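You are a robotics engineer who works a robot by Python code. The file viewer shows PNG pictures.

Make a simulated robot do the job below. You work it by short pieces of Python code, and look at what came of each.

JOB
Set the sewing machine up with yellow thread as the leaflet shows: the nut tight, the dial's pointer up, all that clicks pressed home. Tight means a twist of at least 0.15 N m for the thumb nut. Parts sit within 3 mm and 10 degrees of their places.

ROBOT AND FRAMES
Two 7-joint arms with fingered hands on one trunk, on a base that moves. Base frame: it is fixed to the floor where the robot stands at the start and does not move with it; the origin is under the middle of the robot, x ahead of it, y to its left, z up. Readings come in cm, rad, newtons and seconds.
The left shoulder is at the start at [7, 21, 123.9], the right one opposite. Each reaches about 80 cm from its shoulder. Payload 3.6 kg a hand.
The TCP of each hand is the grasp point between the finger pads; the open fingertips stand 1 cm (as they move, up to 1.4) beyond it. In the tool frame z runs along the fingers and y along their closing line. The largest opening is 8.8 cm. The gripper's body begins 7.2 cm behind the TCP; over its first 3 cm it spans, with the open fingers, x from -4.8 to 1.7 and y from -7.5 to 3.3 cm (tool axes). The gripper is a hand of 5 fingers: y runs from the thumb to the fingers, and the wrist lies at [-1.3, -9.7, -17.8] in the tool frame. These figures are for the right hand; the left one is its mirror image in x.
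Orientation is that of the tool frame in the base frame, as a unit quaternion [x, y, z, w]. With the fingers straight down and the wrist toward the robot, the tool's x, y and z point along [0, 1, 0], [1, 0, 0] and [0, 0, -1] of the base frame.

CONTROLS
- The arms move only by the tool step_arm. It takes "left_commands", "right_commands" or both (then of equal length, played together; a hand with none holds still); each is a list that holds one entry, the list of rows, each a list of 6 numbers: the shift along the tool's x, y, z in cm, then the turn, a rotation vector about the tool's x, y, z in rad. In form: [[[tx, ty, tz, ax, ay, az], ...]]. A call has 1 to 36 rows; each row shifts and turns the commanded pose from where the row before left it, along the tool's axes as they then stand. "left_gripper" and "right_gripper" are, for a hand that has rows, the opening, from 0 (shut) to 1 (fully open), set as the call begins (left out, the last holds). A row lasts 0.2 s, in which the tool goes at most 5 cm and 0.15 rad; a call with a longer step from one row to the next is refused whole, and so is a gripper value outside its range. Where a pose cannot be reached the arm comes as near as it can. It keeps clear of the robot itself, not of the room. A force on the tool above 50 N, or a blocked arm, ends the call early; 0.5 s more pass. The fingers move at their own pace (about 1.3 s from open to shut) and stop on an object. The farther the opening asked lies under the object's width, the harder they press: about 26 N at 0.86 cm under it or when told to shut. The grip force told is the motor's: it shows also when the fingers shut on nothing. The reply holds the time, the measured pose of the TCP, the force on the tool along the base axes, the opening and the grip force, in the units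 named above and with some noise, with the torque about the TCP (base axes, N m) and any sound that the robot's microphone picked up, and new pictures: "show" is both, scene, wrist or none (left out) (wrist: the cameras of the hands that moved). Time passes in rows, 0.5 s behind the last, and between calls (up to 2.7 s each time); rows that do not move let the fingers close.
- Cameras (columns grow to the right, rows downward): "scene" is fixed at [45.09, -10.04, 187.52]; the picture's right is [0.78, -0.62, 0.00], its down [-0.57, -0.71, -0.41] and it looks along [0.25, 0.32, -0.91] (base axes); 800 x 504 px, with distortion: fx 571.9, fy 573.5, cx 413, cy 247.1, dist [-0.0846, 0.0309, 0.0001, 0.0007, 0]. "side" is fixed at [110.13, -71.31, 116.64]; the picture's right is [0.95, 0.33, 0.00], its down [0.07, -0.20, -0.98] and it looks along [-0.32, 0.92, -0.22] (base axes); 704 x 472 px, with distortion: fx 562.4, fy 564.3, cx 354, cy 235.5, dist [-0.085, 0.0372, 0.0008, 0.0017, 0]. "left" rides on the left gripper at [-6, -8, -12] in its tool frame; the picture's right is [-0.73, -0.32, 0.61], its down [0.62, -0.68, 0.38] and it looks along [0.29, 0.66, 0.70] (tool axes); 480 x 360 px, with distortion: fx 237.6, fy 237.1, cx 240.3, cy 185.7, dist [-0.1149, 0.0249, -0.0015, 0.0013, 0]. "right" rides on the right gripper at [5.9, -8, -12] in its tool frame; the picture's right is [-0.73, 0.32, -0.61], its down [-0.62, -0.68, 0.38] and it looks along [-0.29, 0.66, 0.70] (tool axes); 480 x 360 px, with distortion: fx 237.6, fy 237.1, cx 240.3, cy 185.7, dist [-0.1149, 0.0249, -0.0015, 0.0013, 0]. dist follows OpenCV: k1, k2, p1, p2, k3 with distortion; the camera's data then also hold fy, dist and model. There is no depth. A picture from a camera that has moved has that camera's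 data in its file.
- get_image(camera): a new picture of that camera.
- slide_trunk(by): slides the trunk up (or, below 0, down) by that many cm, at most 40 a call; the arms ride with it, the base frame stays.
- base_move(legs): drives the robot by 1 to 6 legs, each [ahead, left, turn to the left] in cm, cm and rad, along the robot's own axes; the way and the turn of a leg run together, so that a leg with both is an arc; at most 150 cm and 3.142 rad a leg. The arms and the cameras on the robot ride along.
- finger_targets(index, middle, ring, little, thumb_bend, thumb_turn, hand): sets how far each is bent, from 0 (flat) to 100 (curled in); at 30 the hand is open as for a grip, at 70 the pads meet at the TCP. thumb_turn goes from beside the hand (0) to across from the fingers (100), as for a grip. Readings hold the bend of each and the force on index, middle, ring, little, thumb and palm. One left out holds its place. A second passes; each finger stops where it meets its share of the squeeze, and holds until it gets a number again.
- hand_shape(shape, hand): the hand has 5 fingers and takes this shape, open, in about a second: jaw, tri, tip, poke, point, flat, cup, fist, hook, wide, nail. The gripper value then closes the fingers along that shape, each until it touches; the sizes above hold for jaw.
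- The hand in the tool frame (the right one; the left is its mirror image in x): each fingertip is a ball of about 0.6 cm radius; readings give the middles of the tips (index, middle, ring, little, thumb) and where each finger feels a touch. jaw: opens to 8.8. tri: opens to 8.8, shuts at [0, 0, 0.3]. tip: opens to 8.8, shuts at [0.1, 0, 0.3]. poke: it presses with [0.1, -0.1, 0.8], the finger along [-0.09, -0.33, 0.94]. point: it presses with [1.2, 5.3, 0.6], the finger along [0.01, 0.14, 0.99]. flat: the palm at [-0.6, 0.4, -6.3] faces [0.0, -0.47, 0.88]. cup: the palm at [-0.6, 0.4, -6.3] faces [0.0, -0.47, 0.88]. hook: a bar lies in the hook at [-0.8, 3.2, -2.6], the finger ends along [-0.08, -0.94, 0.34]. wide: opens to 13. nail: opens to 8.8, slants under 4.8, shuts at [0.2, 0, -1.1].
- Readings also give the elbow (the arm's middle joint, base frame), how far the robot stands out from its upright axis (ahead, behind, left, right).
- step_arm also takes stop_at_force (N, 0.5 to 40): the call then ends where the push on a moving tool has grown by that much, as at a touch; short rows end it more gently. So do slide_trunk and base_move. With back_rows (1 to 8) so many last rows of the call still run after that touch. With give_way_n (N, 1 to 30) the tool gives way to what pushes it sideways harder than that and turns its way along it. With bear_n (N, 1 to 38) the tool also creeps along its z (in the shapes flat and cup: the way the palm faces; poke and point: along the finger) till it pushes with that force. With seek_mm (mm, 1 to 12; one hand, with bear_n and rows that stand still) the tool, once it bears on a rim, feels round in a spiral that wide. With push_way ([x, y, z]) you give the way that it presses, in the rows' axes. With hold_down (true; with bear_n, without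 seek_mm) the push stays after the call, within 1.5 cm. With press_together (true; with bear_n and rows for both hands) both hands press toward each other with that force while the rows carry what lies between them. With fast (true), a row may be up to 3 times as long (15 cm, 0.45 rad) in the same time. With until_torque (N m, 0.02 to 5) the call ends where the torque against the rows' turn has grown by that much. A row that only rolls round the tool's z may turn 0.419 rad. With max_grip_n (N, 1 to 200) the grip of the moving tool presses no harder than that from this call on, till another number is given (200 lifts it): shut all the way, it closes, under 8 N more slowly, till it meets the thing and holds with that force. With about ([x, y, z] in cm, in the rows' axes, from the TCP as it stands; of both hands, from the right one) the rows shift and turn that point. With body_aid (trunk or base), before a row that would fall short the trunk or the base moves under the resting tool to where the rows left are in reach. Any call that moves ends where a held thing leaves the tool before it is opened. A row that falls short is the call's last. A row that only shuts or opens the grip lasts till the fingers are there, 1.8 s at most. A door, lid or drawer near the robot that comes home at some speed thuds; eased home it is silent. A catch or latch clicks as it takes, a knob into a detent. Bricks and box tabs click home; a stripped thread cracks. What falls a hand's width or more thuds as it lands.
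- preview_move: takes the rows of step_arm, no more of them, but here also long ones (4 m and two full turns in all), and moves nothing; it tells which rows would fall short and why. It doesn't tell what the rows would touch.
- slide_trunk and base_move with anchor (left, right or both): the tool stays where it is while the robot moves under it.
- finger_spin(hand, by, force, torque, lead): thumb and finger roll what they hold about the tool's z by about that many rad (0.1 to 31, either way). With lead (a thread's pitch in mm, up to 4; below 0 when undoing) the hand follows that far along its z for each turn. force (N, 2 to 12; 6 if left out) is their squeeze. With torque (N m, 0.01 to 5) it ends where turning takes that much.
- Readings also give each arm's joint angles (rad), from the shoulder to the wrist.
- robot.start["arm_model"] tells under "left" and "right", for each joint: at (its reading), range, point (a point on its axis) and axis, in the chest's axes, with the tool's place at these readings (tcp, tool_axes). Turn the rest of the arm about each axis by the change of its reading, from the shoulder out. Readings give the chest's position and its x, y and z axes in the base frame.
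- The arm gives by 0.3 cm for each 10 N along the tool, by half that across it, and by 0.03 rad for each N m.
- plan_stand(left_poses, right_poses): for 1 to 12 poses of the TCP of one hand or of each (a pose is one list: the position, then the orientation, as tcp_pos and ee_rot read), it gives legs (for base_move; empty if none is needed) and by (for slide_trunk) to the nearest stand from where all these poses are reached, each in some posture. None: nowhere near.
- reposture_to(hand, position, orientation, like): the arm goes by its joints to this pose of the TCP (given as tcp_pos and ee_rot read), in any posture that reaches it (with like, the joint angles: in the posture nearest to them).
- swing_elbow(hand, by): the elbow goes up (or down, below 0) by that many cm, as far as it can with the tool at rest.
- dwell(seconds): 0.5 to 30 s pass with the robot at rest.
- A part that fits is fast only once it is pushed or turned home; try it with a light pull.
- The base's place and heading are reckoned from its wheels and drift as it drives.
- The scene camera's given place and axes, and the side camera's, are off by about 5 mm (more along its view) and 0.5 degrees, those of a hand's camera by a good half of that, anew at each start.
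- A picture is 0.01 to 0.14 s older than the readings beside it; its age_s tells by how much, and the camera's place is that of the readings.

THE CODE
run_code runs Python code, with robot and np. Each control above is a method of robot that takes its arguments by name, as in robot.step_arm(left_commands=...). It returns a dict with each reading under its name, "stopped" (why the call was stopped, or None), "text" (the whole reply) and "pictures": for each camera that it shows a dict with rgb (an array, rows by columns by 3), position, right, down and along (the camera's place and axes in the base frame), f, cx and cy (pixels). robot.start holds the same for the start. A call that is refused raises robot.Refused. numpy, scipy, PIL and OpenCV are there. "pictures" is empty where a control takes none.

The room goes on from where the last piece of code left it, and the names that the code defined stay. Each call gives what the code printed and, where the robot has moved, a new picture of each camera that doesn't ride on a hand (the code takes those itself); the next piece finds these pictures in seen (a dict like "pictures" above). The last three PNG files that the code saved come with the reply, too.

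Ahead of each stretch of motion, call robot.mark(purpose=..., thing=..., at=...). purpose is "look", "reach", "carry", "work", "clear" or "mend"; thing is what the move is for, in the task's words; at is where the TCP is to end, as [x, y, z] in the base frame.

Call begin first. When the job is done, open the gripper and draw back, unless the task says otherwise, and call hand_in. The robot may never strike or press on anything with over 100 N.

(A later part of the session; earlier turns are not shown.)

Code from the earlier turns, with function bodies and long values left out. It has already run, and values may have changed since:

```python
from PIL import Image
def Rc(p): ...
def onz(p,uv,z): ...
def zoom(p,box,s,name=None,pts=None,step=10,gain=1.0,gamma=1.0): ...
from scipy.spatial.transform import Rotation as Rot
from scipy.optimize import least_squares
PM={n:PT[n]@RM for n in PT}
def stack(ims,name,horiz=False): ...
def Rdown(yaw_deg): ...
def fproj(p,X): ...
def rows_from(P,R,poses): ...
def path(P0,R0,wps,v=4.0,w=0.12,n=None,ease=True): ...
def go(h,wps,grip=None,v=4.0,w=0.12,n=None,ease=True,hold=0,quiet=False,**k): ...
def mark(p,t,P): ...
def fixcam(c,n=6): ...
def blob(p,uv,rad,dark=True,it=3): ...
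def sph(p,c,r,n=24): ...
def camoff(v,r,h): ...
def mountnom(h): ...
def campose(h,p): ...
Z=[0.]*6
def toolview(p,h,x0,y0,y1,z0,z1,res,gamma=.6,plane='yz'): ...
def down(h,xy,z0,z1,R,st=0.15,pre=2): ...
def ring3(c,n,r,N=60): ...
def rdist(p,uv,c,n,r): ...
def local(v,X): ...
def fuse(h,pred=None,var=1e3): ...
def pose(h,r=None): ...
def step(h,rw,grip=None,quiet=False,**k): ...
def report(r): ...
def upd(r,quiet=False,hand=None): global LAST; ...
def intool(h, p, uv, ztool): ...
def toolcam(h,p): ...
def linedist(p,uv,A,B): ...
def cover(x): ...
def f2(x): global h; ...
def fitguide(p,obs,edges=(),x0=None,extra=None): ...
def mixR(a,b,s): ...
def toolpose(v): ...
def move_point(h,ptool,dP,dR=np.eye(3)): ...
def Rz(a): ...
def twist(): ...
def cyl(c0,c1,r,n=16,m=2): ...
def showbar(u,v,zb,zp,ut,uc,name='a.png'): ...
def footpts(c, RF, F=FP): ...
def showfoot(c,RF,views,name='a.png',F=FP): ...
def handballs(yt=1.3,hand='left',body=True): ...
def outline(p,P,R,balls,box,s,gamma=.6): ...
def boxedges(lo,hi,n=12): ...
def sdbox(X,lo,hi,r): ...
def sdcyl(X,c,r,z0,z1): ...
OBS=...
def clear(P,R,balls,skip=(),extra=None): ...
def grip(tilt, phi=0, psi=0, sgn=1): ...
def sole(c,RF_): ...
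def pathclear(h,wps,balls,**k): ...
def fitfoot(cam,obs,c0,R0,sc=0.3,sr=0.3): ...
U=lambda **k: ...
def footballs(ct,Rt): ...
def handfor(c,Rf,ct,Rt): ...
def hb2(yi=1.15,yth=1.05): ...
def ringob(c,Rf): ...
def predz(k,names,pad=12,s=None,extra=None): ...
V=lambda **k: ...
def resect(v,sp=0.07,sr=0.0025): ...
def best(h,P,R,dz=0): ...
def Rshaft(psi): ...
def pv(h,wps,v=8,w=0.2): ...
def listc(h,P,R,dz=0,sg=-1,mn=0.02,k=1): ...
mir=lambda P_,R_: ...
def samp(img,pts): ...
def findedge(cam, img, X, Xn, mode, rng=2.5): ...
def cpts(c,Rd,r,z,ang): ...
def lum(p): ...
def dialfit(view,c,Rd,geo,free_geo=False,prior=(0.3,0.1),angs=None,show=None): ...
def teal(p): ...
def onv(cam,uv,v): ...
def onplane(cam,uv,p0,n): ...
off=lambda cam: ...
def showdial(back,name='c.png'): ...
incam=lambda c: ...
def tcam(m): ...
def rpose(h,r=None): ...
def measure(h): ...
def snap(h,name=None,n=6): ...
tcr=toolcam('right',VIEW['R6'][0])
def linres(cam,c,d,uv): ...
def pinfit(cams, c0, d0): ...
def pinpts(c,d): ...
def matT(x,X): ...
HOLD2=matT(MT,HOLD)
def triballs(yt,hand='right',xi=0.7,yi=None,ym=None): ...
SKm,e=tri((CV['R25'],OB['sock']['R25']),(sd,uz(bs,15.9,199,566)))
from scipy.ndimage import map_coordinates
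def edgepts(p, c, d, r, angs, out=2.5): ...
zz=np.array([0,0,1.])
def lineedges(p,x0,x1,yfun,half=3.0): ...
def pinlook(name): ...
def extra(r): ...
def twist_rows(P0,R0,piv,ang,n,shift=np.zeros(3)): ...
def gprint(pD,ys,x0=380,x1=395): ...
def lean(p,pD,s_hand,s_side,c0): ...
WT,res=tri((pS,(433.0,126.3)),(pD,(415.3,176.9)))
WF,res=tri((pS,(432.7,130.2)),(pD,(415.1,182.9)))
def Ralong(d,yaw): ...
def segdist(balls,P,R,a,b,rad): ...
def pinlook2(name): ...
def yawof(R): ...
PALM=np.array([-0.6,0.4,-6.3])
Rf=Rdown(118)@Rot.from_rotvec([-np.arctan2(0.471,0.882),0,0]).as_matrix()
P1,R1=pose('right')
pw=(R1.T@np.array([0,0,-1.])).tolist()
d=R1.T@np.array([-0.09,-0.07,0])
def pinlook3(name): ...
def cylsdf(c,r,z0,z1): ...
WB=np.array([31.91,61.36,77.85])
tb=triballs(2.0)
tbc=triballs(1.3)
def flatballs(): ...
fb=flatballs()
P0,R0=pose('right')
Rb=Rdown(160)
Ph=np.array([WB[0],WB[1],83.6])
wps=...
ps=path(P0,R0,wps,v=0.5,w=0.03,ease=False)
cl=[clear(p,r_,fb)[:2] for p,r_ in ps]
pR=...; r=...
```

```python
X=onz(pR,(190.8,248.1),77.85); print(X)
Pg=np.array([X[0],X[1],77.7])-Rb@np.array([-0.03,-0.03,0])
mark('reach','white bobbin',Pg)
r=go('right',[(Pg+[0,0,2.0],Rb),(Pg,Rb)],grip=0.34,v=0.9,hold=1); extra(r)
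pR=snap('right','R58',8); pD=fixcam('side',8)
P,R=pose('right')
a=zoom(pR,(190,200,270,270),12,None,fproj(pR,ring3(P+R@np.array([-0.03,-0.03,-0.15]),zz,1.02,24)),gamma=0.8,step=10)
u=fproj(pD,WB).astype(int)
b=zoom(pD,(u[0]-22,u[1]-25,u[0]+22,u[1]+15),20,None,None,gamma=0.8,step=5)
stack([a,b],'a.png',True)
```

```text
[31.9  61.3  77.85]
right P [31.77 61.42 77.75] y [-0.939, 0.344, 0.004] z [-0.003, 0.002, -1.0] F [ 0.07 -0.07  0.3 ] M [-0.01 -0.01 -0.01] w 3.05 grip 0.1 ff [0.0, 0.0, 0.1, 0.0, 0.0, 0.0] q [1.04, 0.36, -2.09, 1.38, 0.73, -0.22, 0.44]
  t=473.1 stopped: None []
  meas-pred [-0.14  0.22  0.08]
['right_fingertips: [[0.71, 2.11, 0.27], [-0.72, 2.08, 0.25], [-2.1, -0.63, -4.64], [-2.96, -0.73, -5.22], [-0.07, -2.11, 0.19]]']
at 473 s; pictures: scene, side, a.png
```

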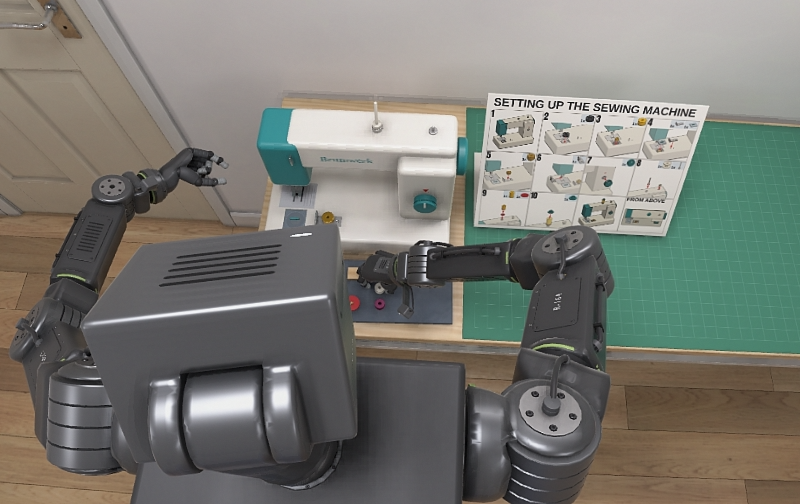

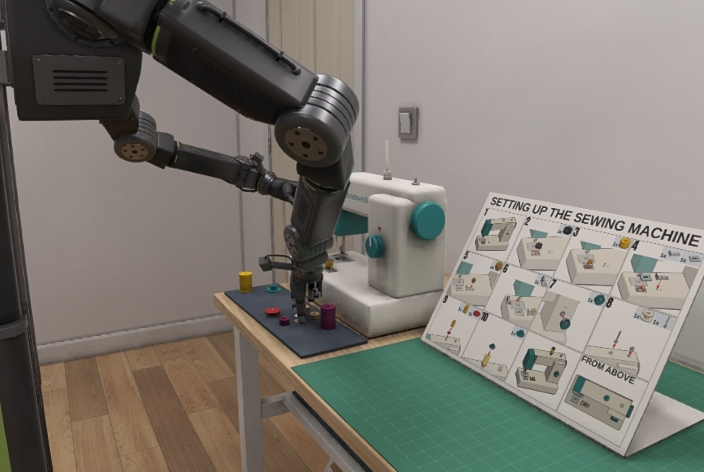

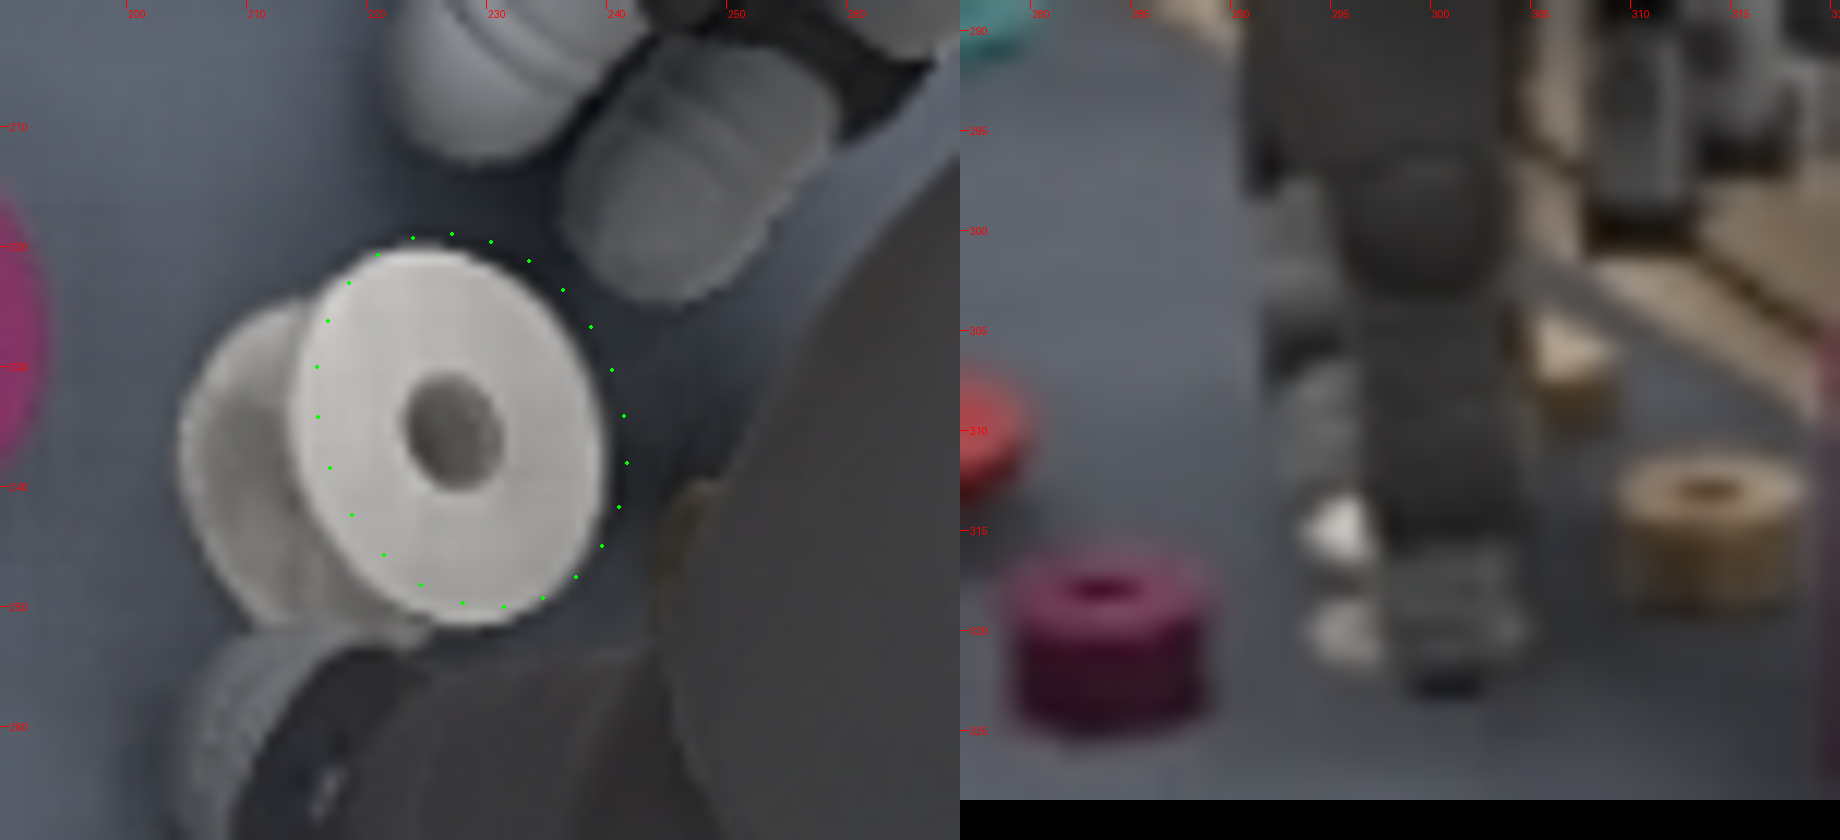

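```python
r=step('right',[[0.06,-0.08,0.08,0,0,0]]+[Z]*5,grip=0,max_grip_n=7); extra(r)
P0,R0=pose('right')
mark('carry','white bobbin',[WT[0],WT[1],104.7])
r=step('right',rows_from(P0,R0,[(P0+[0,0,z],R0) for z in (0.3,1.0,2.0,2.6)])); extra(r)
pR=snap('right','R59',10); pD=fixcam('side',10)
P,R=pose('right')
a=zoom(pR,(190,200,270,270),12,None,np.r_[fproj(pR,ring3(P+R@np.array([-0.03,-0.03,-0.25]),zz,1.02,24)),fproj(pR,ring3(P+R@np.array([-0.03,-0.03,0.92]),zz,1.02,24))],gamma=0.8,step=10)
u=fproj(pD,P).astype(int)
b=zoom(pD,(u[0]-22,u[1]-25,u[0]+22,u[1]+15),20,None,None,gamma=0.8,step=5)
stack([a,b],'a.png',True)
```

```text
right P [31.82 61.36 77.63] y [-0.939, 0.344, 0.004] z [-0.004, 0.003, -1.0] F [ 0.42 -0.03  0.1 ] M [-0.04  0.03  0.01] w 1.54 grip 7.3 ff [3.4, 3.5, 0.0, 0.0, 6.4, 0.0] q [1.04, 0.36, -2.08, 1.38, 0.72, -0.22, 0.44]
  t=475.0 stopped: None []
  meas-pred [-0.02  0.05 -0.08]
['right_mean force: [0.04, 0.01, 0.07]', 'right_fingertips: [[0.74, 1.11, 0.3], [-0.68, 1.27, 0.25], [-2.12, -0.68, -5.14], [-2.93, -0.68, -5.55], [-0.07, -1.39, 0.27]]', 'right_touch: [[0.48, 0.66, 0.29], [-0.57, 0.9, 0.32], -, -, [0.03, -1.04, 0.24]]']
right P [31.81 61.4  80.25] y [-0.939, 0.345, 0.005] z [-0.004, 0.004, -1.0] F [ 0.86  0.23 -0.2 ] M [ 0.01 -0.    0.  ] w 1.55 grip 7.6 ff [3.3, 3.3, 0.1, 0.1, 6.4, 0.0] q [1.08, 0.4, -2.06, 1.48, 0.72, -0.28, 0.46]
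  t=476.3 stopped: None []
  meas-pred [-0.02  0.1   0.03]
['right_fingertips: [[0.74, 1.11, 0.3], [-0.68, 1.27, 0.25], [-2.1, -0.51, -5.39], [-3.15, -0.54, -5.85], [-0.07, -1.39, 0.27]]', 'right_touch: [[0.57, 0.73, 0.3], [-0.64, 0.92, 0.3], -, -, [0.02, -0.99, 0.23]]']
at 476 s; pictures: scene, side, a.png
```

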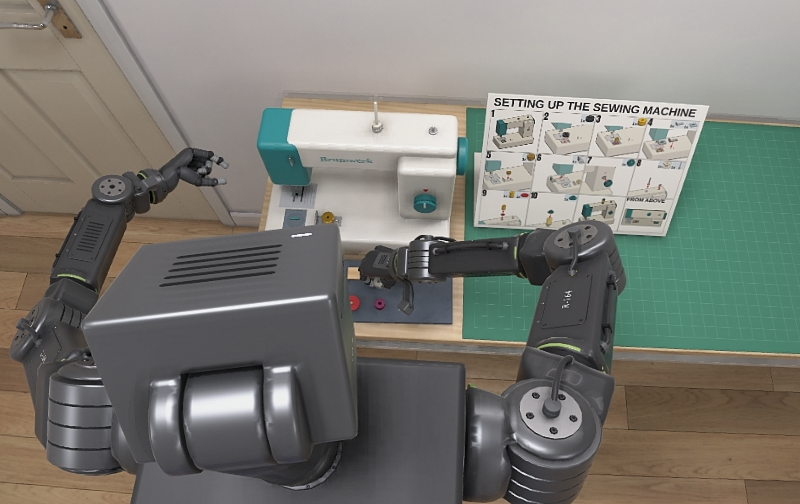

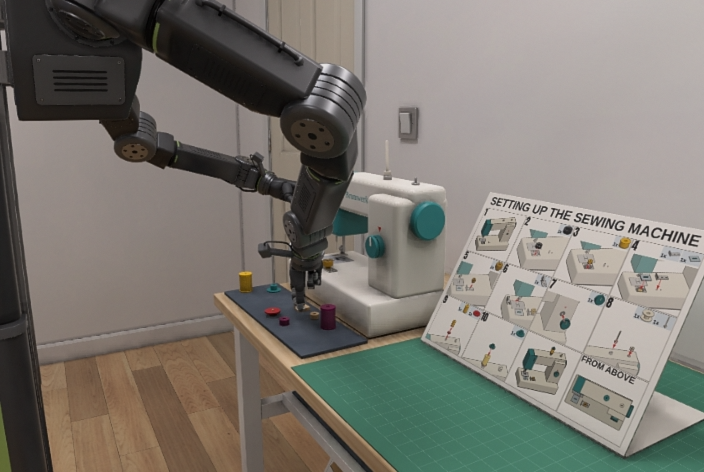

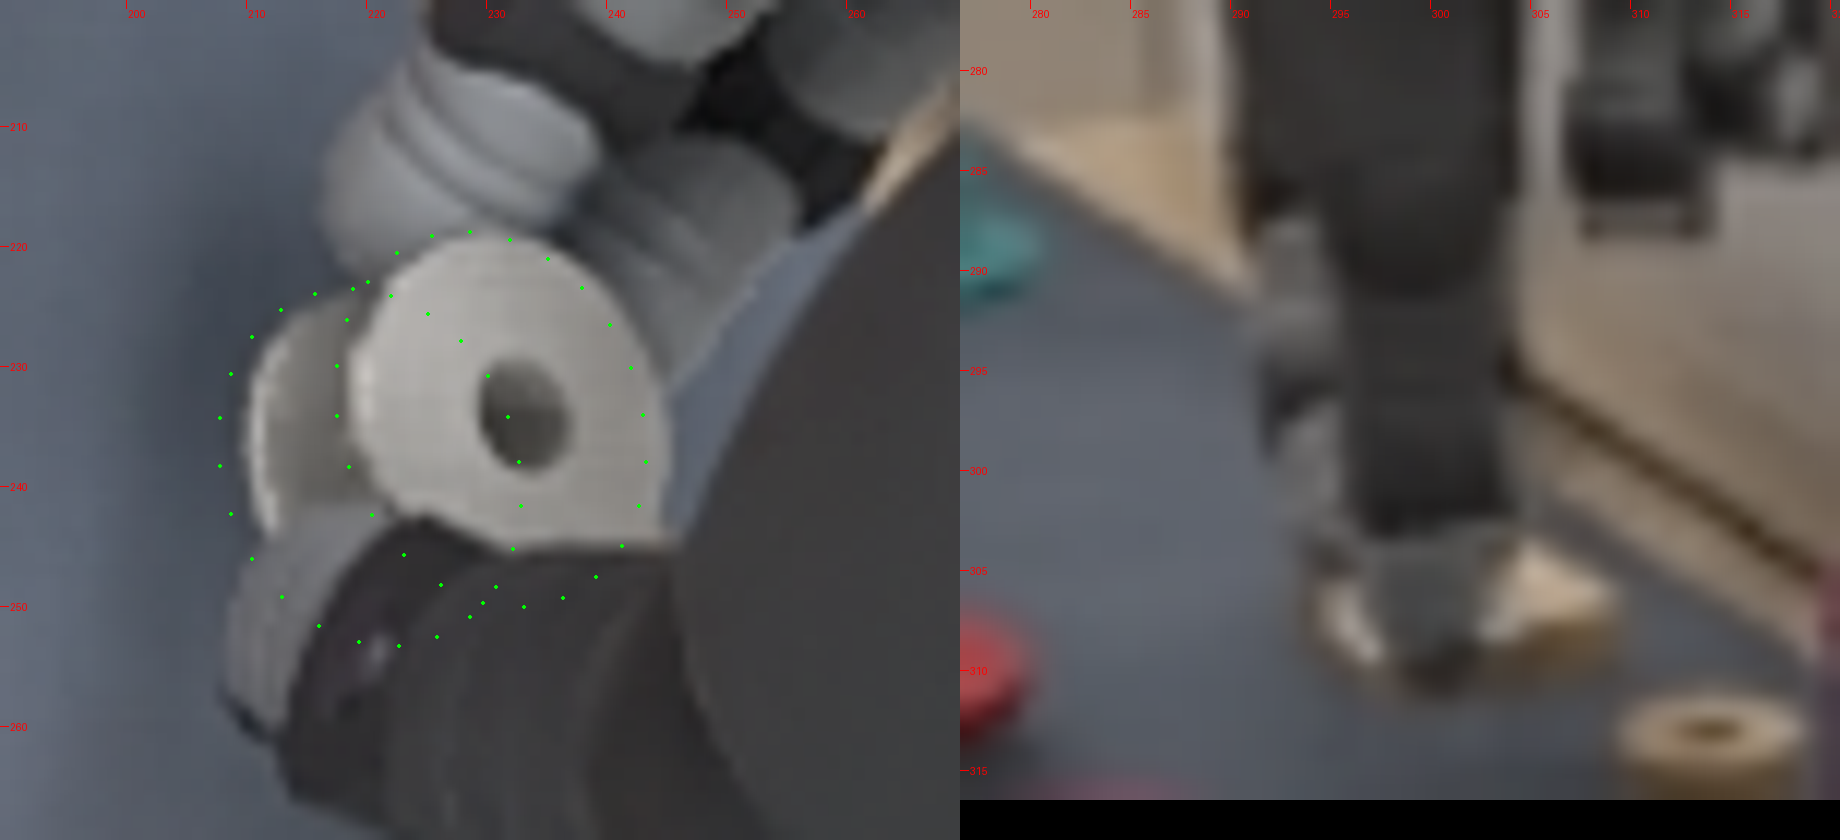

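```python
def ringedges(p,c,d,r,angs,out=2.5,sign=None):
    g=np.asarray(p['rgb']).astype(float).mean(2)
    e1=np.cross(d,[0,1,0]); e1/=np.linalg.norm(e1); e2=np.cross(d,e1); res=[]
    for a in angs:
        q=lambda aa:fproj(p,c+r*(np.cos(aa)*e1+np.sin(aa)*e2))
        u=q(a); t=q(a+0.01)-q(a-0.01); t/=np.linalg.norm(t); n=np.array([t[1],-t[0]])
        if n@(u-fproj(p,c))<0: n=-n
        s=np.linspace(-out,out,51); pr=map_coordinates(g,[u[1]+s*n[1],u[0]+s*n[0]],order=3); gr=np.gradient(pr)
        k=(np.abs(gr) if sign is None else sign*gr).argmax(); res.append((u+s[k]*n,abs(gr[k])*10))
    return res
def ringdist(p,c,d,r,uv):
    q=fproj(p,ring3(c,d,r,180)); cc=fproj(p,c); out=[]
    for u in uv:
        i=np.linalg.norm(q-u,axis=1).argmin(); t=q[(i+1)%180]-q[i-1]; t/=np.linalg.norm(t); n=np.array([t[1],-t[0]])
        if n@(q[i]-cc)<0: n=-n
        out.append((u-q[i])@n)
    return np.array(out)
pt=dict(tcr); pt['rgb']=pR['rgb']
zt=np.array([0,0,1.]); c0=np.array([-0.12,0.03,0.28])
A=np.radians(np.arange(0,360,10))
up=[u for u,g in ringedges(pt,c0-0.585*zt,zt,1.02,A,2.0,-1) if g>12 and u[1]<241]
lo=[u for u,g in ringedges(pt,c0+0.585*zt,zt,1.02,A,2.0,-1) if g>12 and u[1]<242 and u[0]<216.5]
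def f(x):
    d=np.r_[x[3:5],1]; d/=np.linalg.norm(d); c=x[:3]
    return np.r_[(c-c0)/np.array([0.08,0.08,0.06]),x[3:5]/0.1,(x[5]-1.02)/0.03,ringdist(pt,c-0.585*d,d,x[5],up)/0.4,ringdist(pt,c+0.585*d,d,x[5],lo)/0.4,(fproj(pt,c-0.585*d)-[233.2,234.1])/0.25]
s=least_squares(f,np.r_[c0,0,0,1.02],loss='soft_l1'); print(s.x,len(up),len(lo),np.sqrt(np.diag(np.linalg.inv(s.jac.T@s.jac))).round(3),np.sqrt((s.fun**2).mean()))
bc_t=s.x[:3]; bd_t=np.r_[s.x[3:5],1]; bd_t/=np.linalg.norm(bd_t)
Rm_=Rdown(140); Ph=np.array([WT[0],WT[1],107.9])-Rm_@np.r_[bc_t[:2],0]
P0,R0=pose('right')
wps=[(np.array([32.5,61.5,90.]),R0),(np.array([36,66,104.]),mixR(R0,Rm_,0.6)),(np.array([40,77,109.5]),Rm_),(Ph,Rm_)]
pathclear('right',wps,tbc); print(pv('right',wps,4,0.12))
```

```text
[-0.15 -0.08  0.31 -0.02  0.04  1.01] 25 8 [0.03 0.04 0.06 0.01 0.02 0.01] 0.6036799795751963
min clearance 1.80 wbob at [31.82 61.4  80.74] step 0 of 88
(13, 'every row is in reach')
at 476 s; pictures: scene, side
```

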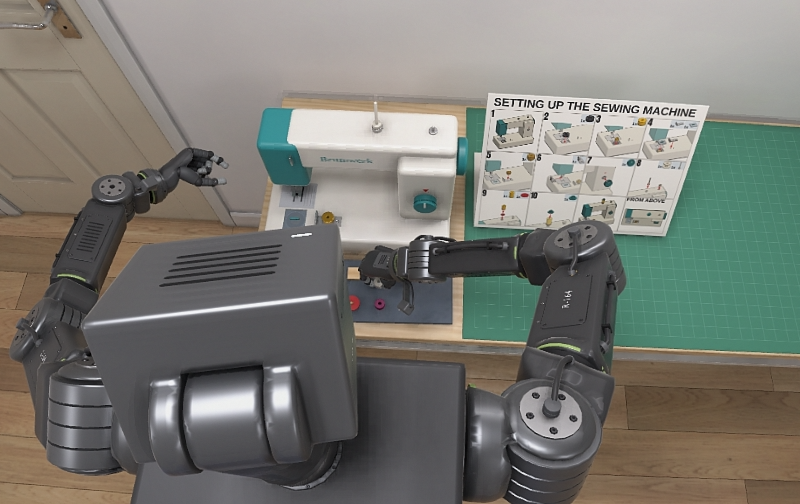

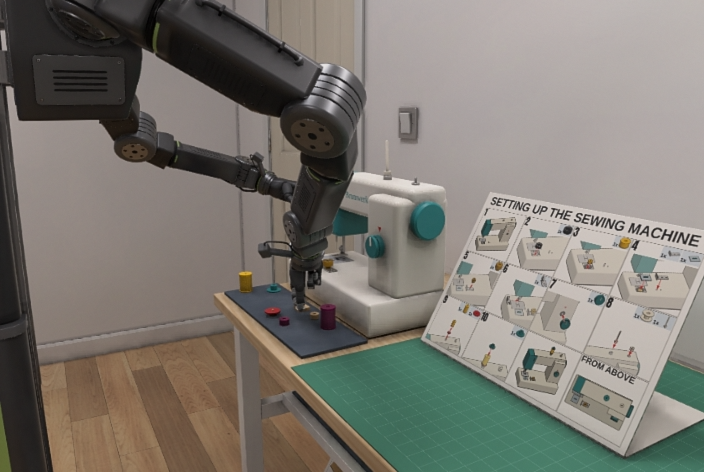

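```python
OBS.pop('wbob',None)
def Rfor(yaw,dt):
    ax=np.cross(dt,zt); s=np.linalg.norm(ax)
    return Rdown(yaw)@Rot.from_rotvec(ax/s*np.arcsin(s)).as_matrix()
Rm_=Rfor(140,bd_t); print(Rm_@bd_t)
bb_t=bc_t+0.585*bd_t
Ph=np.array([WT[0],WT[1],106.85])-Rm_@bb_t
wps=[(np.array([32.5,61.5,90.]),R0),(np.array([36,66,104.]),mixR(R0,Rm_,0.6)),(np.array([40,77,109.5]),Rm_),(Ph,Rm_)]
mark('carry','white bobbin',Ph)
r=go('right',wps,v=3.5,w=0.12,hold=1); extra(r)
pR=snap('right','R60',12); pD=fixcam('side',16)
P,R=pose('right')
bpts=np.r_[ring3(P+R@bb_t,zz,1.01,24),ring3(P+R@(bc_t-0.585*bd_t),zz,1.01,24)]
a=zoom(pR,(180,210,260,275),12,None,np.r_[fproj(pR,bpts),fproj(pR,ring3(WF,zz,0.85,24)),fproj(pR,ring3(WT,zz,0.25,8))],gamma=1.0,step=10)
b=zoom(pD,(398,152,432,188),24,None,None,gamma=0.9,step=5)
stack([a,b],'a.png',True)
gprint(pD,range(158,186),405,426)
```

```text
[ 0.  0. -1.]
right P [ 40.71  81.85 107.98] y [-0.769, 0.638, -0.046] z [0.02, -0.049, -0.999] F [-0.8 -0.3 -0.4] M [0. 0. 0.] w 1.48 grip 6.7 ff [1.3, 4.5, 0.0, 0.1, 5.3, 0.0] q [1.64, 0.54, -1.87, 1.32, 1.83, -0.74, -0.18]
  t=479.8 stopped: None []
  meas-pred [-0.16 -0.14  0.25]
['right_fingertips: [[0.79, 1.04, 0.35], [-0.88, 1.28, 0.24], [-2.05, -0.43, -5.5], [-3.15, -0.54, -5.85], [0.07, -1.33, 0.13]]', 'right_touch: [[0.44, 0.75, 0.3], [-0.76, 0.86, 0.36], -, -, [-0.03, -0.9, 0.24]]']
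    [405 406 407 408 409 410 411 412 413 414 415 416 417 418 419 420 421 422 423 424 425]
158 [152 154 141  94 108  91  69  64  60  61  66  85  90 100  97  92  88  57 161 158 155]
159 [151 154 153 112 107  86  68  66  67  67  70  86 102 112 112 101  89  72 158 157 155]
160 [151 152 153 118 111  89  70  66  67  67  70  90 131 138 133 115  97 109 158 156 155]
161 [151 152 153 111  91  82  70  64  63  65  71  90 111  85  77  82  93 140 157 154 154]
162 [151 152 153 108  67  72  70  66  67  68  72  91 109  61  47  64  99 152 157 154 154]
163 [151 151 153 119  60  66  70  57  56  55  61  96 121  65  46  69 121 154 155 154 154]
164 [151 151 154 142  85  68  69  43  40  40  56 108 129  73  63  91 141 156 154 154 154]
165 [151 151 153 150 117 107 104  63  46  51  71 108 126  75  82 119 153 155 154 154 154]
166 [151 151 151 153 153 151 145 125 110 115 129 139 146 143 149 153 154 154 154 154 154]
167 [151 151 151 152 153 153 154 154 155 155 155 154 153 153 154 153 153 154 153 154 154]
168 [151 151 151 151 151 152 152 153 153 153 153 153 153 153 153 153 153 153 153 154 153]
169 [151 151 151 151 151 151 152 152 152 152 152 153 153 153 153 152 153 154 153 153 154]
170 [150 150 151 151 151 151 152 152 152 152 152 152 152 153 153 153 153 153 153 153 153]
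171 [151 151 151 151 151 151 151 152 152 152 152 153 152 153 152 152 152 153 154 153 153]
172 [151 150 151 151 151 151 151 152 152 152 153 153 152 153 153 153 153 153 154 153 153]
173 [150 150 150 151 151 151 152 152 152 152 153 153 152 153 153 152 153 153 153 153 153]
174 [150 150 150 150 151 151 151 151 152 152 152 153 153 153 153 153 152 152 153 153 153]
175 [150 151 150 150 150 151 151 151 152 152 153 153 153 153 153 152 152 152 152 153 153]
176 [150 150 150 150 150 150 151 151 152 153 154 150 153 153 152 152 152 152 153 153 153]
177 [149 149 150 150 150 150 150 151 151 143 136 129 150 153 152 152 152 152 152 152 152]
178 [146 147 147 149 149 150 150 150 151 128 102 105 144 153 152 152 152 152 152 152 152]
179 [156 150 149 150 148 148 148 149 150 124  88  98 149 153 152 151 152 152 152 153 152]
180 [205 205 200 193 174 167 161 161 157 125  83  96 151 153 152 151 152 152 152 153 153]
181 [204 205 205 205 205 205 204 202 188 139  80  94 164 159 153 152 151 151 150 152 152]
182 [201 202 201 202 202 203 192 175 159 125  88  96 155 155 152 165 164 160 154 154 151]
183 [202 202 201 201 201 202 162 134 119 137 154 128 135 122 137 176 180 177 172 176 174]
184 [204 203 202 202 203 203 166 112  97  95  97  94 101 106 134 178 184 183 184 186 186]
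185 [206 205 201 201 202 203 204 194 185 174 167 172 176 170 177 184 181 180 181 184 189]
at 480 s; pictures: scene, side, a.png
```

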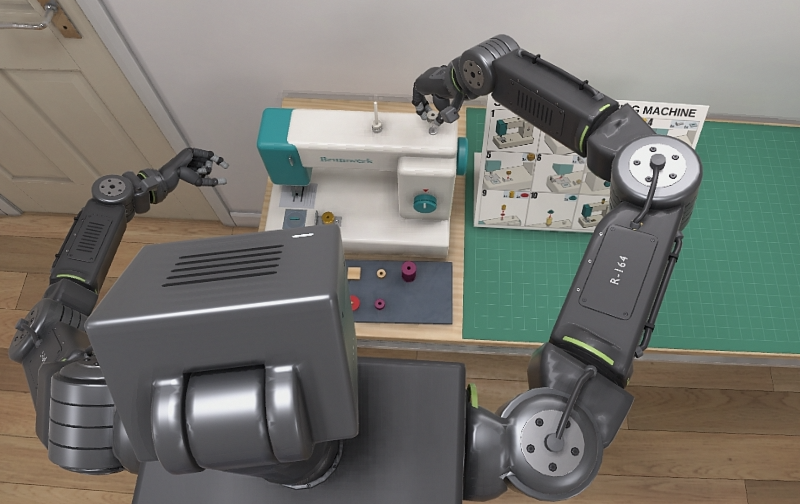

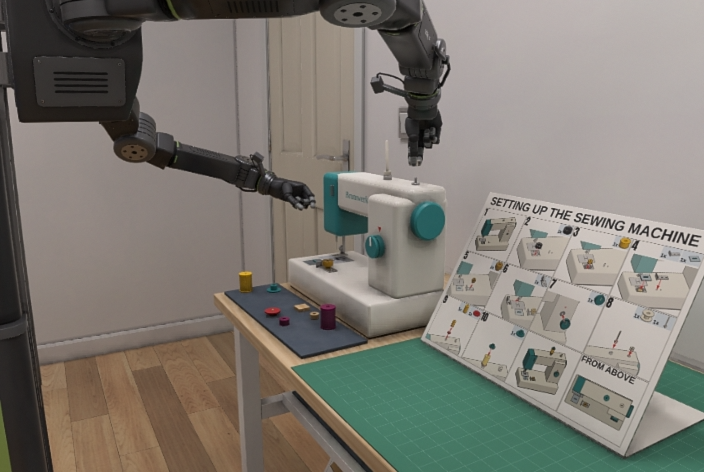

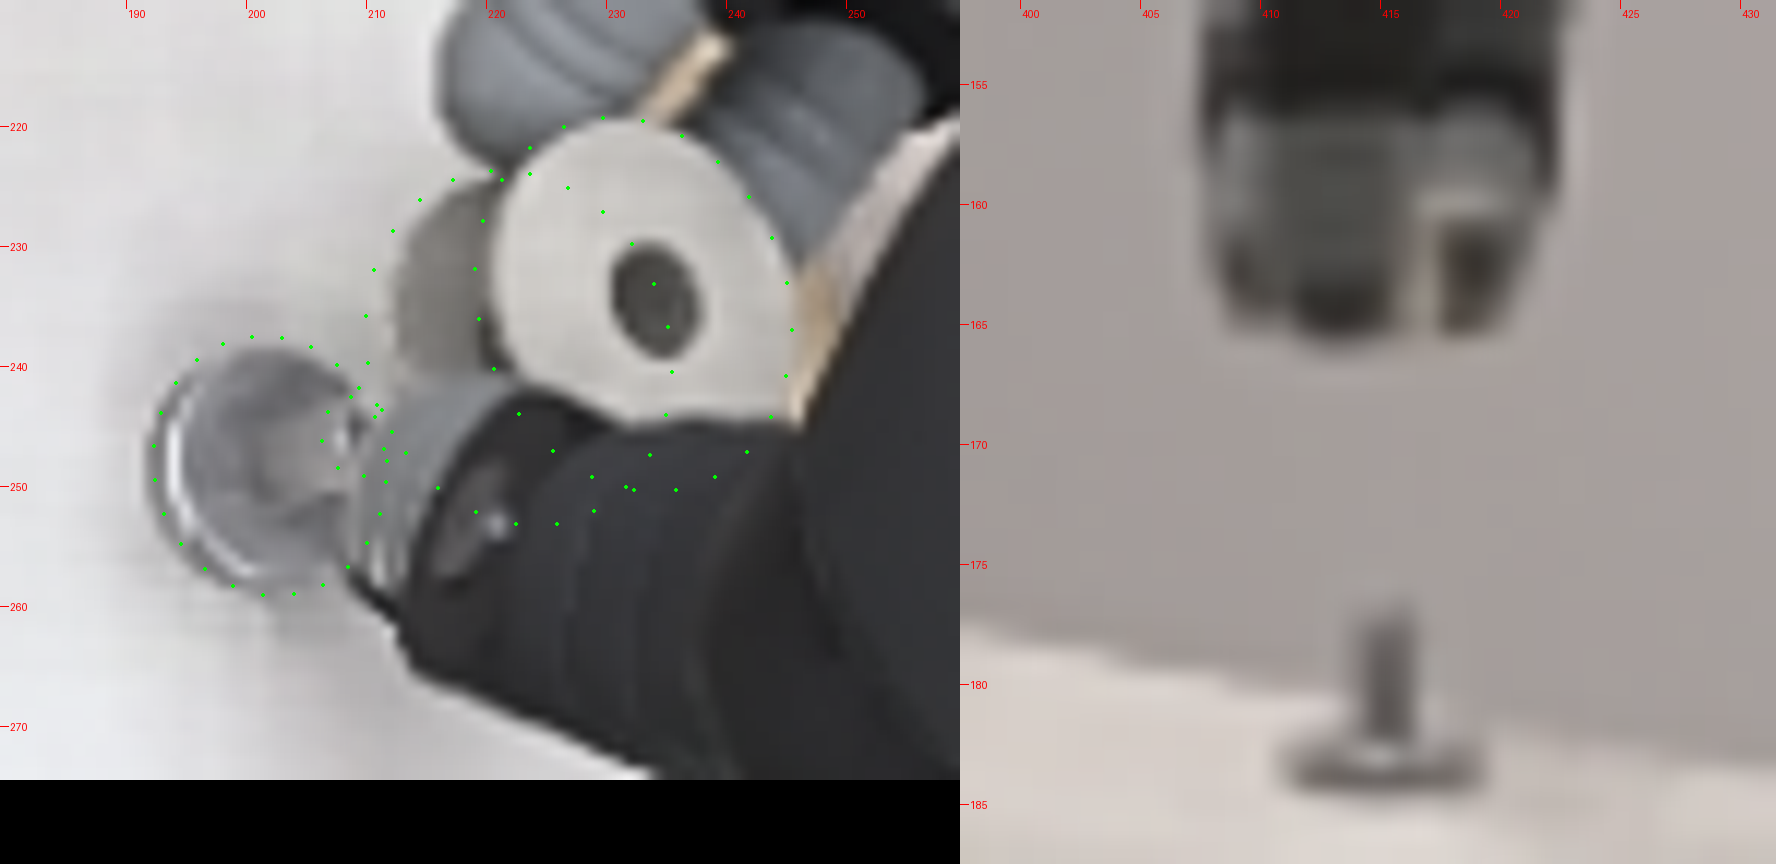

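```python
def fitbob(rgb,hole,c0,d0=(0,0)):
    pt=dict(tcr); pt['rgb']=rgb; d=np.r_[d0,1]; d=d/np.linalg.norm(d)
    A=np.radians(np.arange(0,360,10))
    up=[u for u,g in ringedges(pt,c0-0.585*d,d,1.01,A,2.0,-1) if g>12 and u[1]<240]
    lo=[u for u,g in ringedges(pt,c0+0.585*d,d,1.01,A,2.5,None) if g>12 and u[1]<239 and u[0]<218]
    def f(x):
        d=np.r_[x[3:5],1]; d/=np.linalg.norm(d); c=x[:3]
        return np.r_[(c-c0)/np.array([0.1,0.1,0.06]),x[3:5]/0.1,(x[5]-1.01)/0.02,ringdist(pt,c-0.585*d,d,x[5],up)/0.4,ringdist(pt,c+0.585*d,d,x[5],lo)/0.4,(fproj(pt,c-0.585*d)-hole)/0.25]
    s=least_squares(f,np.r_[c0,d0,1.01],loss='soft_l1'); print(s.x.round(3),len(up),len(lo),np.sqrt((s.fun**2).mean()))
    d=np.r_[s.x[3:5],1]; return s.x[:3],d/np.linalg.norm(d)
bc2,bd2=fitbob(pR['rgb'],np.array([234.3,234.5]),np.array([-0.24,-0.05,0.3]),(-0.02,0.04))
# winder flange: base outline
A=np.radians(np.arange(10,171,15))
e=[u for u,g in ringedges(pR,WF-0.2*zz+np.array([0,0.08,0]),zz,0.85,A,2.0,1) if g>10]
s=least_squares(lambda x:np.r_[ringdist(pR,np.array([x[0],x[1],WF[2]-0.2]),zz,x[2],e)/0.4,(x[2]-0.83)/0.03],[WF[0],WF[1],0.85],loss='soft_l1'); print('winder seen',s.x,len(e),s.fun.round(1))
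Rcam=Rc(pR).T@Rc(tcr); Pcam=pR['position']-Rcam@tcr['position']; print('pose by snap',Pcam,P)
bb=Pcam+Rcam@(bc2+0.585*bd2); print('bobbin bottom',bb,'axis',Rcam@bd2,'side px',fproj(pD,bb),'winder px at that height',fproj(pD,[WT[0],WT[1],bb[2]]), 'offset',s.x[:2]-bb[:2])
```

```text
[-0.26 -0.05  0.32 -0.04  0.    1.  ] 22 7 1.501405326071926
winder seen [41.04 82.02  0.81] 11 [-1.1  0.6  0.1 -0.  -0.2 -0.1 -0.   0.4  0.  -0.2 -0.3 -0.6]
pose by snap [ 40.68  81.88 107.93] [ 40.71  81.85 107.98]
bobbin bottom [ 40.92  82.01 107.02] axis [ 0.04 -0.02 -1.  ] side px [415.13 165.35] winder px at that height [415.54 165.4 ] offset [0.12 0.01]
at 480 s; pictures: none, as the robot has not moved
```

```python
P0,R0=pose('right')
dn=-(Rcam@bd2); dn=dn*np.array([0.7,0.7,1]); dn/=np.linalg.norm(dn); ax=np.cross(dn,zz); dR=Rot.from_rotvec(ax).as_matrix()
R1=dR@R0; bb_t=bc2+0.585*bd2
b0=P0+R0@bb_t; b1=b0+np.array([0.12,0.0,0])
zs=[-0.5,-1.2,-1.7,-1.95]+list(-np.arange(2.1,3.75,0.13))
ps=[(b0+(b1-b0)*min(1,(i+1)/2)+[0,0,z]-(R1 if i else mixR(R0,R1,.5))@bb_t,R1 if i else mixR(R0,R1,.5)) for i,z in enumerate(zs)]
mark('carry','white bobbin',ps[-3][0])
r=step('right',rows_from(P0,R0,ps),stop_at_force=2.5); extra(r); P,R=pose('right'); print('sunk',P-P0,'bottom',P+R@bb_t)
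def boblook(name):
    pR=snap('right',name,10); pD=fixcam('side',12)
    a=zoom(pR,(190,205,260,265),13,None,np.r_[fproj(pR,ring3(WT,zz,0.25,8))],gamma=1.0,step=10)
    b=zoom(pD,(398,158,432,190),24,None,None,gamma=0.9,step=5)
    stack([a,b],'a.png',True); return pR,pD
pR,pD=boblook('R61')
```

```text
right P [ 40.92  82.14 105.75] y [-0.77, 0.637, -0.019] z [-0.006, -0.036, -0.999] F [0.25 0.62 1.7 ] M [-0.01  0.01 -0.01] w 1.36 grip 6.9 ff [1.4, 4.5, 0.1, 0.1, 5.8, 0.0] q [1.61, 0.54, -1.9, 1.31, 1.86, -0.67, -0.22]
  t=481.9 stopped: stopped in row 8 (right hand): the force on the tool changed by as much as was asked; the commanded pose now lies on the row's line, as far along as the tool got []
  meas-pred [0.06 0.3  1.43]
['right_fingertips: [[0.75, 0.61, 0.28], [-0.7, 1.46, 0.33], [-2.05, -0.43, -5.5], [-3.15, -0.54, -5.85], [0.04, -1.3, 0.21]]', 'right_touch: [[0.46, 0.7, 0.53], [-0.77, 0.96, 0.32], -, -, [-0.09, -0.88, 0.13]]', "stopped in row 8 (right hand): the force on the tool changed by as much as was asked; the commanded pose now lies on the row's line, as far along as the tool got"]
sunk [ 0.21  0.29 -2.22] bottom [ 41.13  82.29 104.84]
at 482 s; pictures: scene, side, a.png
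```

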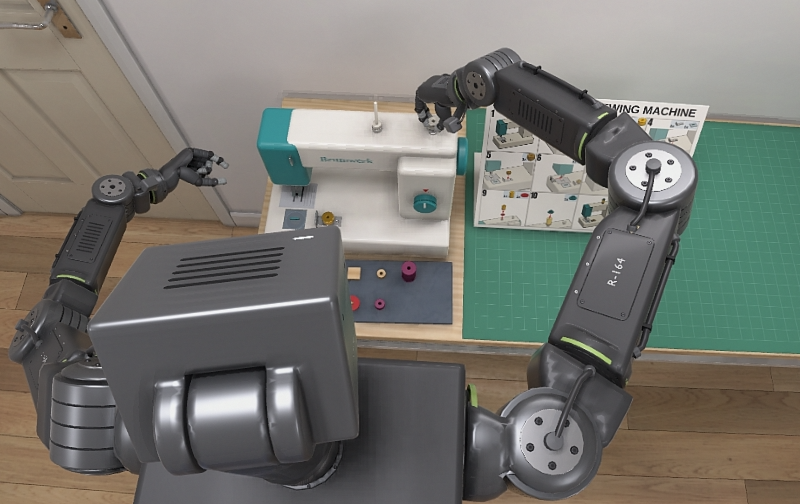

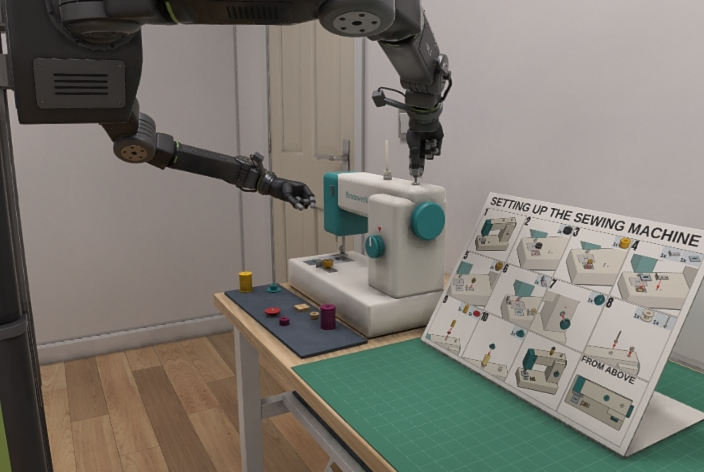

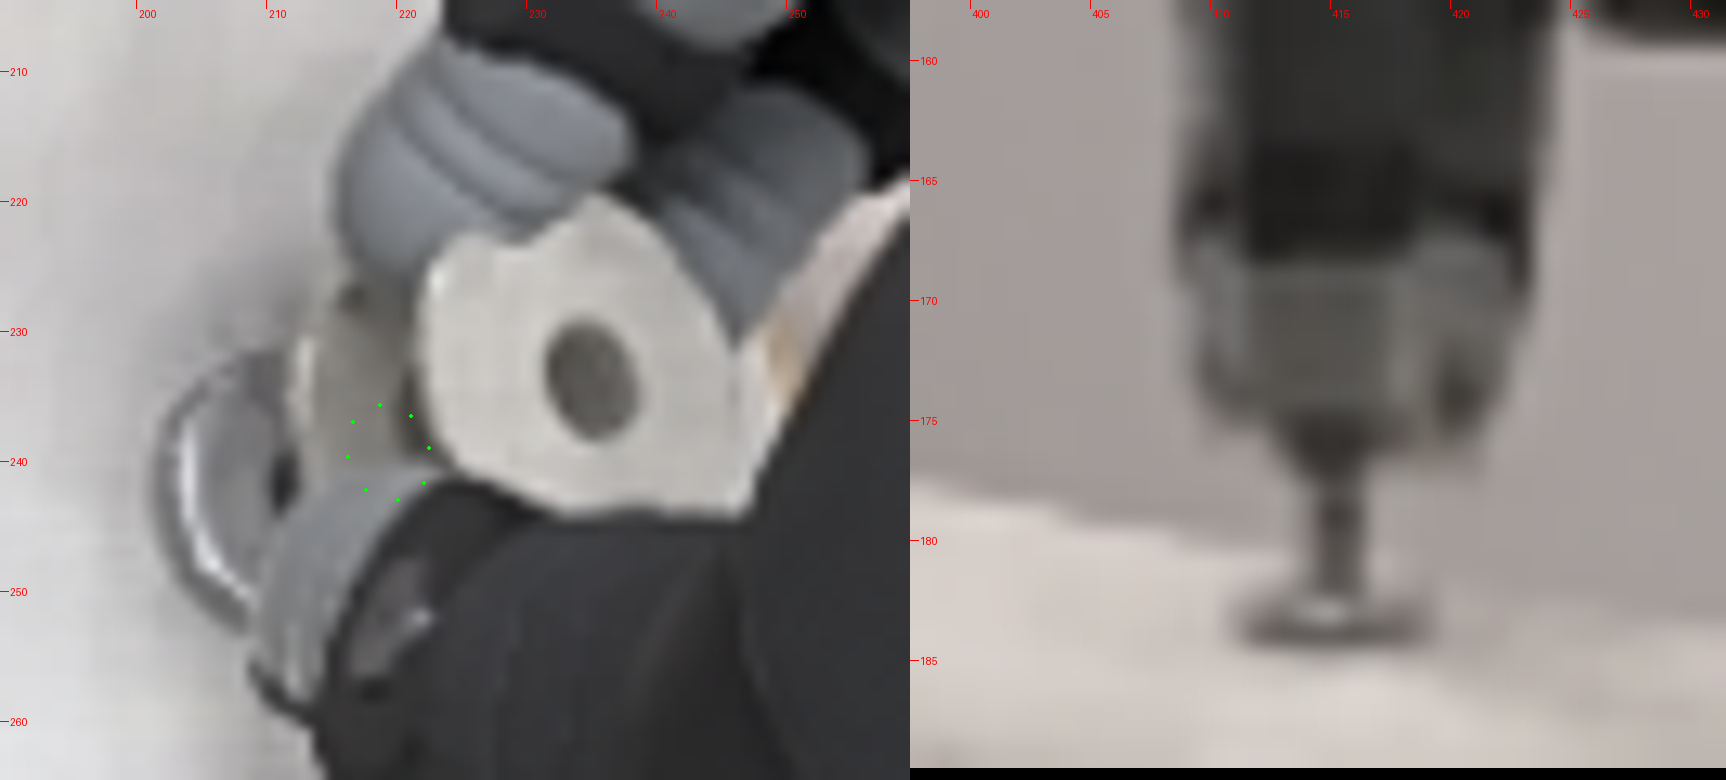

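```python
P0,R0=pose('right')
mark('mend','white bobbin',P0+[-0.08,-0.25,0.45])
r=step('right',rows_from(P0,R0,[(P0+[0,0,0.3],R0),(P0+[-0.05,-0.15,0.5],R0),(P0+[-0.08,-0.25,0.5],R0)])+[Z]); extra(r)
pR=snap('right','R62',16); pD=fixcam('side',24); pS=fixcam('scene',16)
a=zoom(pR,(195,208,255,260),14,None,None,gamma=1.0,step=10)
b=zoom(pD,(403,162,428,187),28,None,None,gamma=0.9,step=5)
c=zoom(pS,(418,105,448,140),16,None,None,gamma=1.0,step=5)
stack([a,b,c],'a.png',True); gprint(pD,range(166,180),406,426)
```

```text
right P [ 40.79  81.81 106.25] y [-0.77, 0.637, -0.018] z [-0.006, -0.036, -0.999] F [0.36 0.05 0.8 ] M [-0.03  0.02 -0.02] w 1.33 grip 6.7 ff [0.5, 4.8, 0.0, 0.0, 5.3, 0.1] q [1.63, 0.55, -1.91, 1.33, 1.85, -0.67, -0.2]
  t=482.9 stopped: None []
  meas-pred [-0.09 -0.14 -0.  ]
['right_fingertips: [[0.75, 0.61, 0.28], [-0.76, 1.43, 0.27], [-2.05, -0.43, -5.5], [-3.15, -0.54, -5.85], [0.04, -1.3, 0.21]]', 'right_touch: [[0.48, 0.59, 0.29], [-0.72, 0.88, 0.33], -, -, [-0.07, -0.74, 0.19]]']
    [406 407 408 409 410 411 412 413 414 415 416 417 418 419 420 421 422 423 424 425]
166 [154 107  78  91  55  46  56  52  54  55  65  72  80  80  76  53  45 148 157 154]
167 [154 132  93 103  78  70  76  76  76  76  96  89  87  86  81  77  50 150 157 154]
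168 [154 152  98 100  83  73  74  72  72  73  93  98 100  97  89  83  63 157 157 154]
169 [153 154 101 100  83  74  75  75  75  77 104 148 157 156 135 100  94 157 155 153]
170 [152 153  92  83  78  77  78  79  79  79  99 100  90  97 105 100 138 157 154 153]
171 [152 153  88  67  75  78  79  80  80  80  95  85  60  60  75  97 149 156 154 153]
172 [152 152 104  59  67  77  77  76  76  78  91  90  48  54  75 118 153 155 153 153]
173 [151 154 133  77  76  77  58  55  55  62  82  96  70  67  94 140 155 154 153 153]
174 [150 152 150 127 119  92  51  48  49  55  75  92  90  70 105 150 154 153 153 153]
175 [150 150 152 152 153 128  83  78  80  92 113 127 145 154 155 157 153 153 153 153]
176 [150 150 150 151 152 153 146 149 152 154 150 149 147 147 150 152 152 153 153 153]
177 [149 149 149 150 150 151 152 152 138 115 112 148 153 151 151 152 152 153 153 152]
178 [147 147 148 149 149 149 150 150 124  89  96 142 152 151 151 151 152 153 152 153]
179 [151 149 150 147 148 148 150 150 125  89 102 149 153 151 151 151 153 153 152 153]
at 483 s; pictures: scene, side
```

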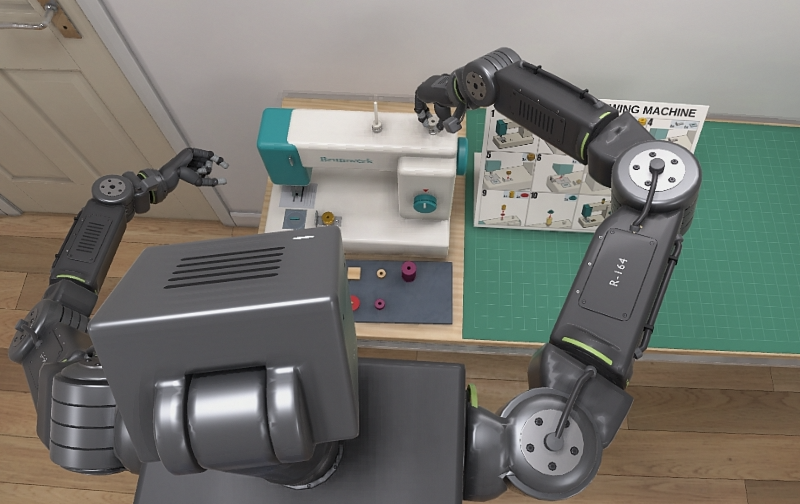

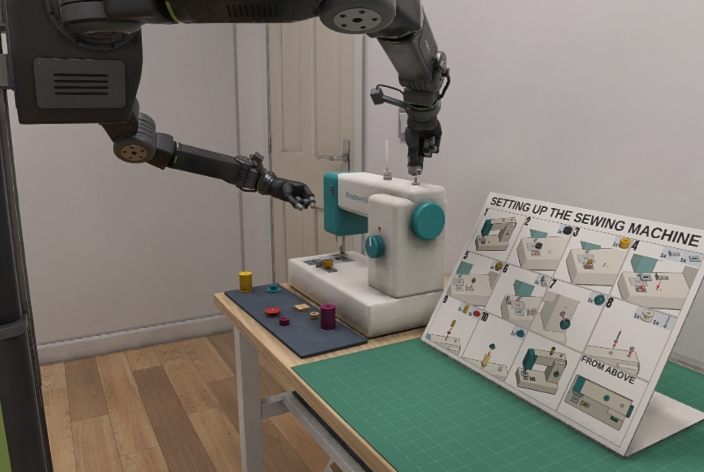

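View a.png

```text
The path a.png is not an absolute path, it should start with `/`. Maybe you meant /a.png?
```

```python
stack([a,b,c],'b.png',True)
print(blob(pR,(235.5,234),6.5,True))
```

```text
(np.float64(235.00803057701464), np.float64(234.0489438937815))
at 483 s; pictures: none, as the robot has not moved
```

```python
stack([a,b],'a.png',True); c.save('b.png')
bc3,bd3=fitbob(pR['rgb'],np.array([235.0,234.05]),np.array([-0.3,-0.02,0.3]),(-0.04,0.0))
```

```text
[-0.33  0.01  0.31 -0.07 -0.01  1.  ] 21 6 2.014846011020699
at 483 s; pictures: a.png, b.png
```

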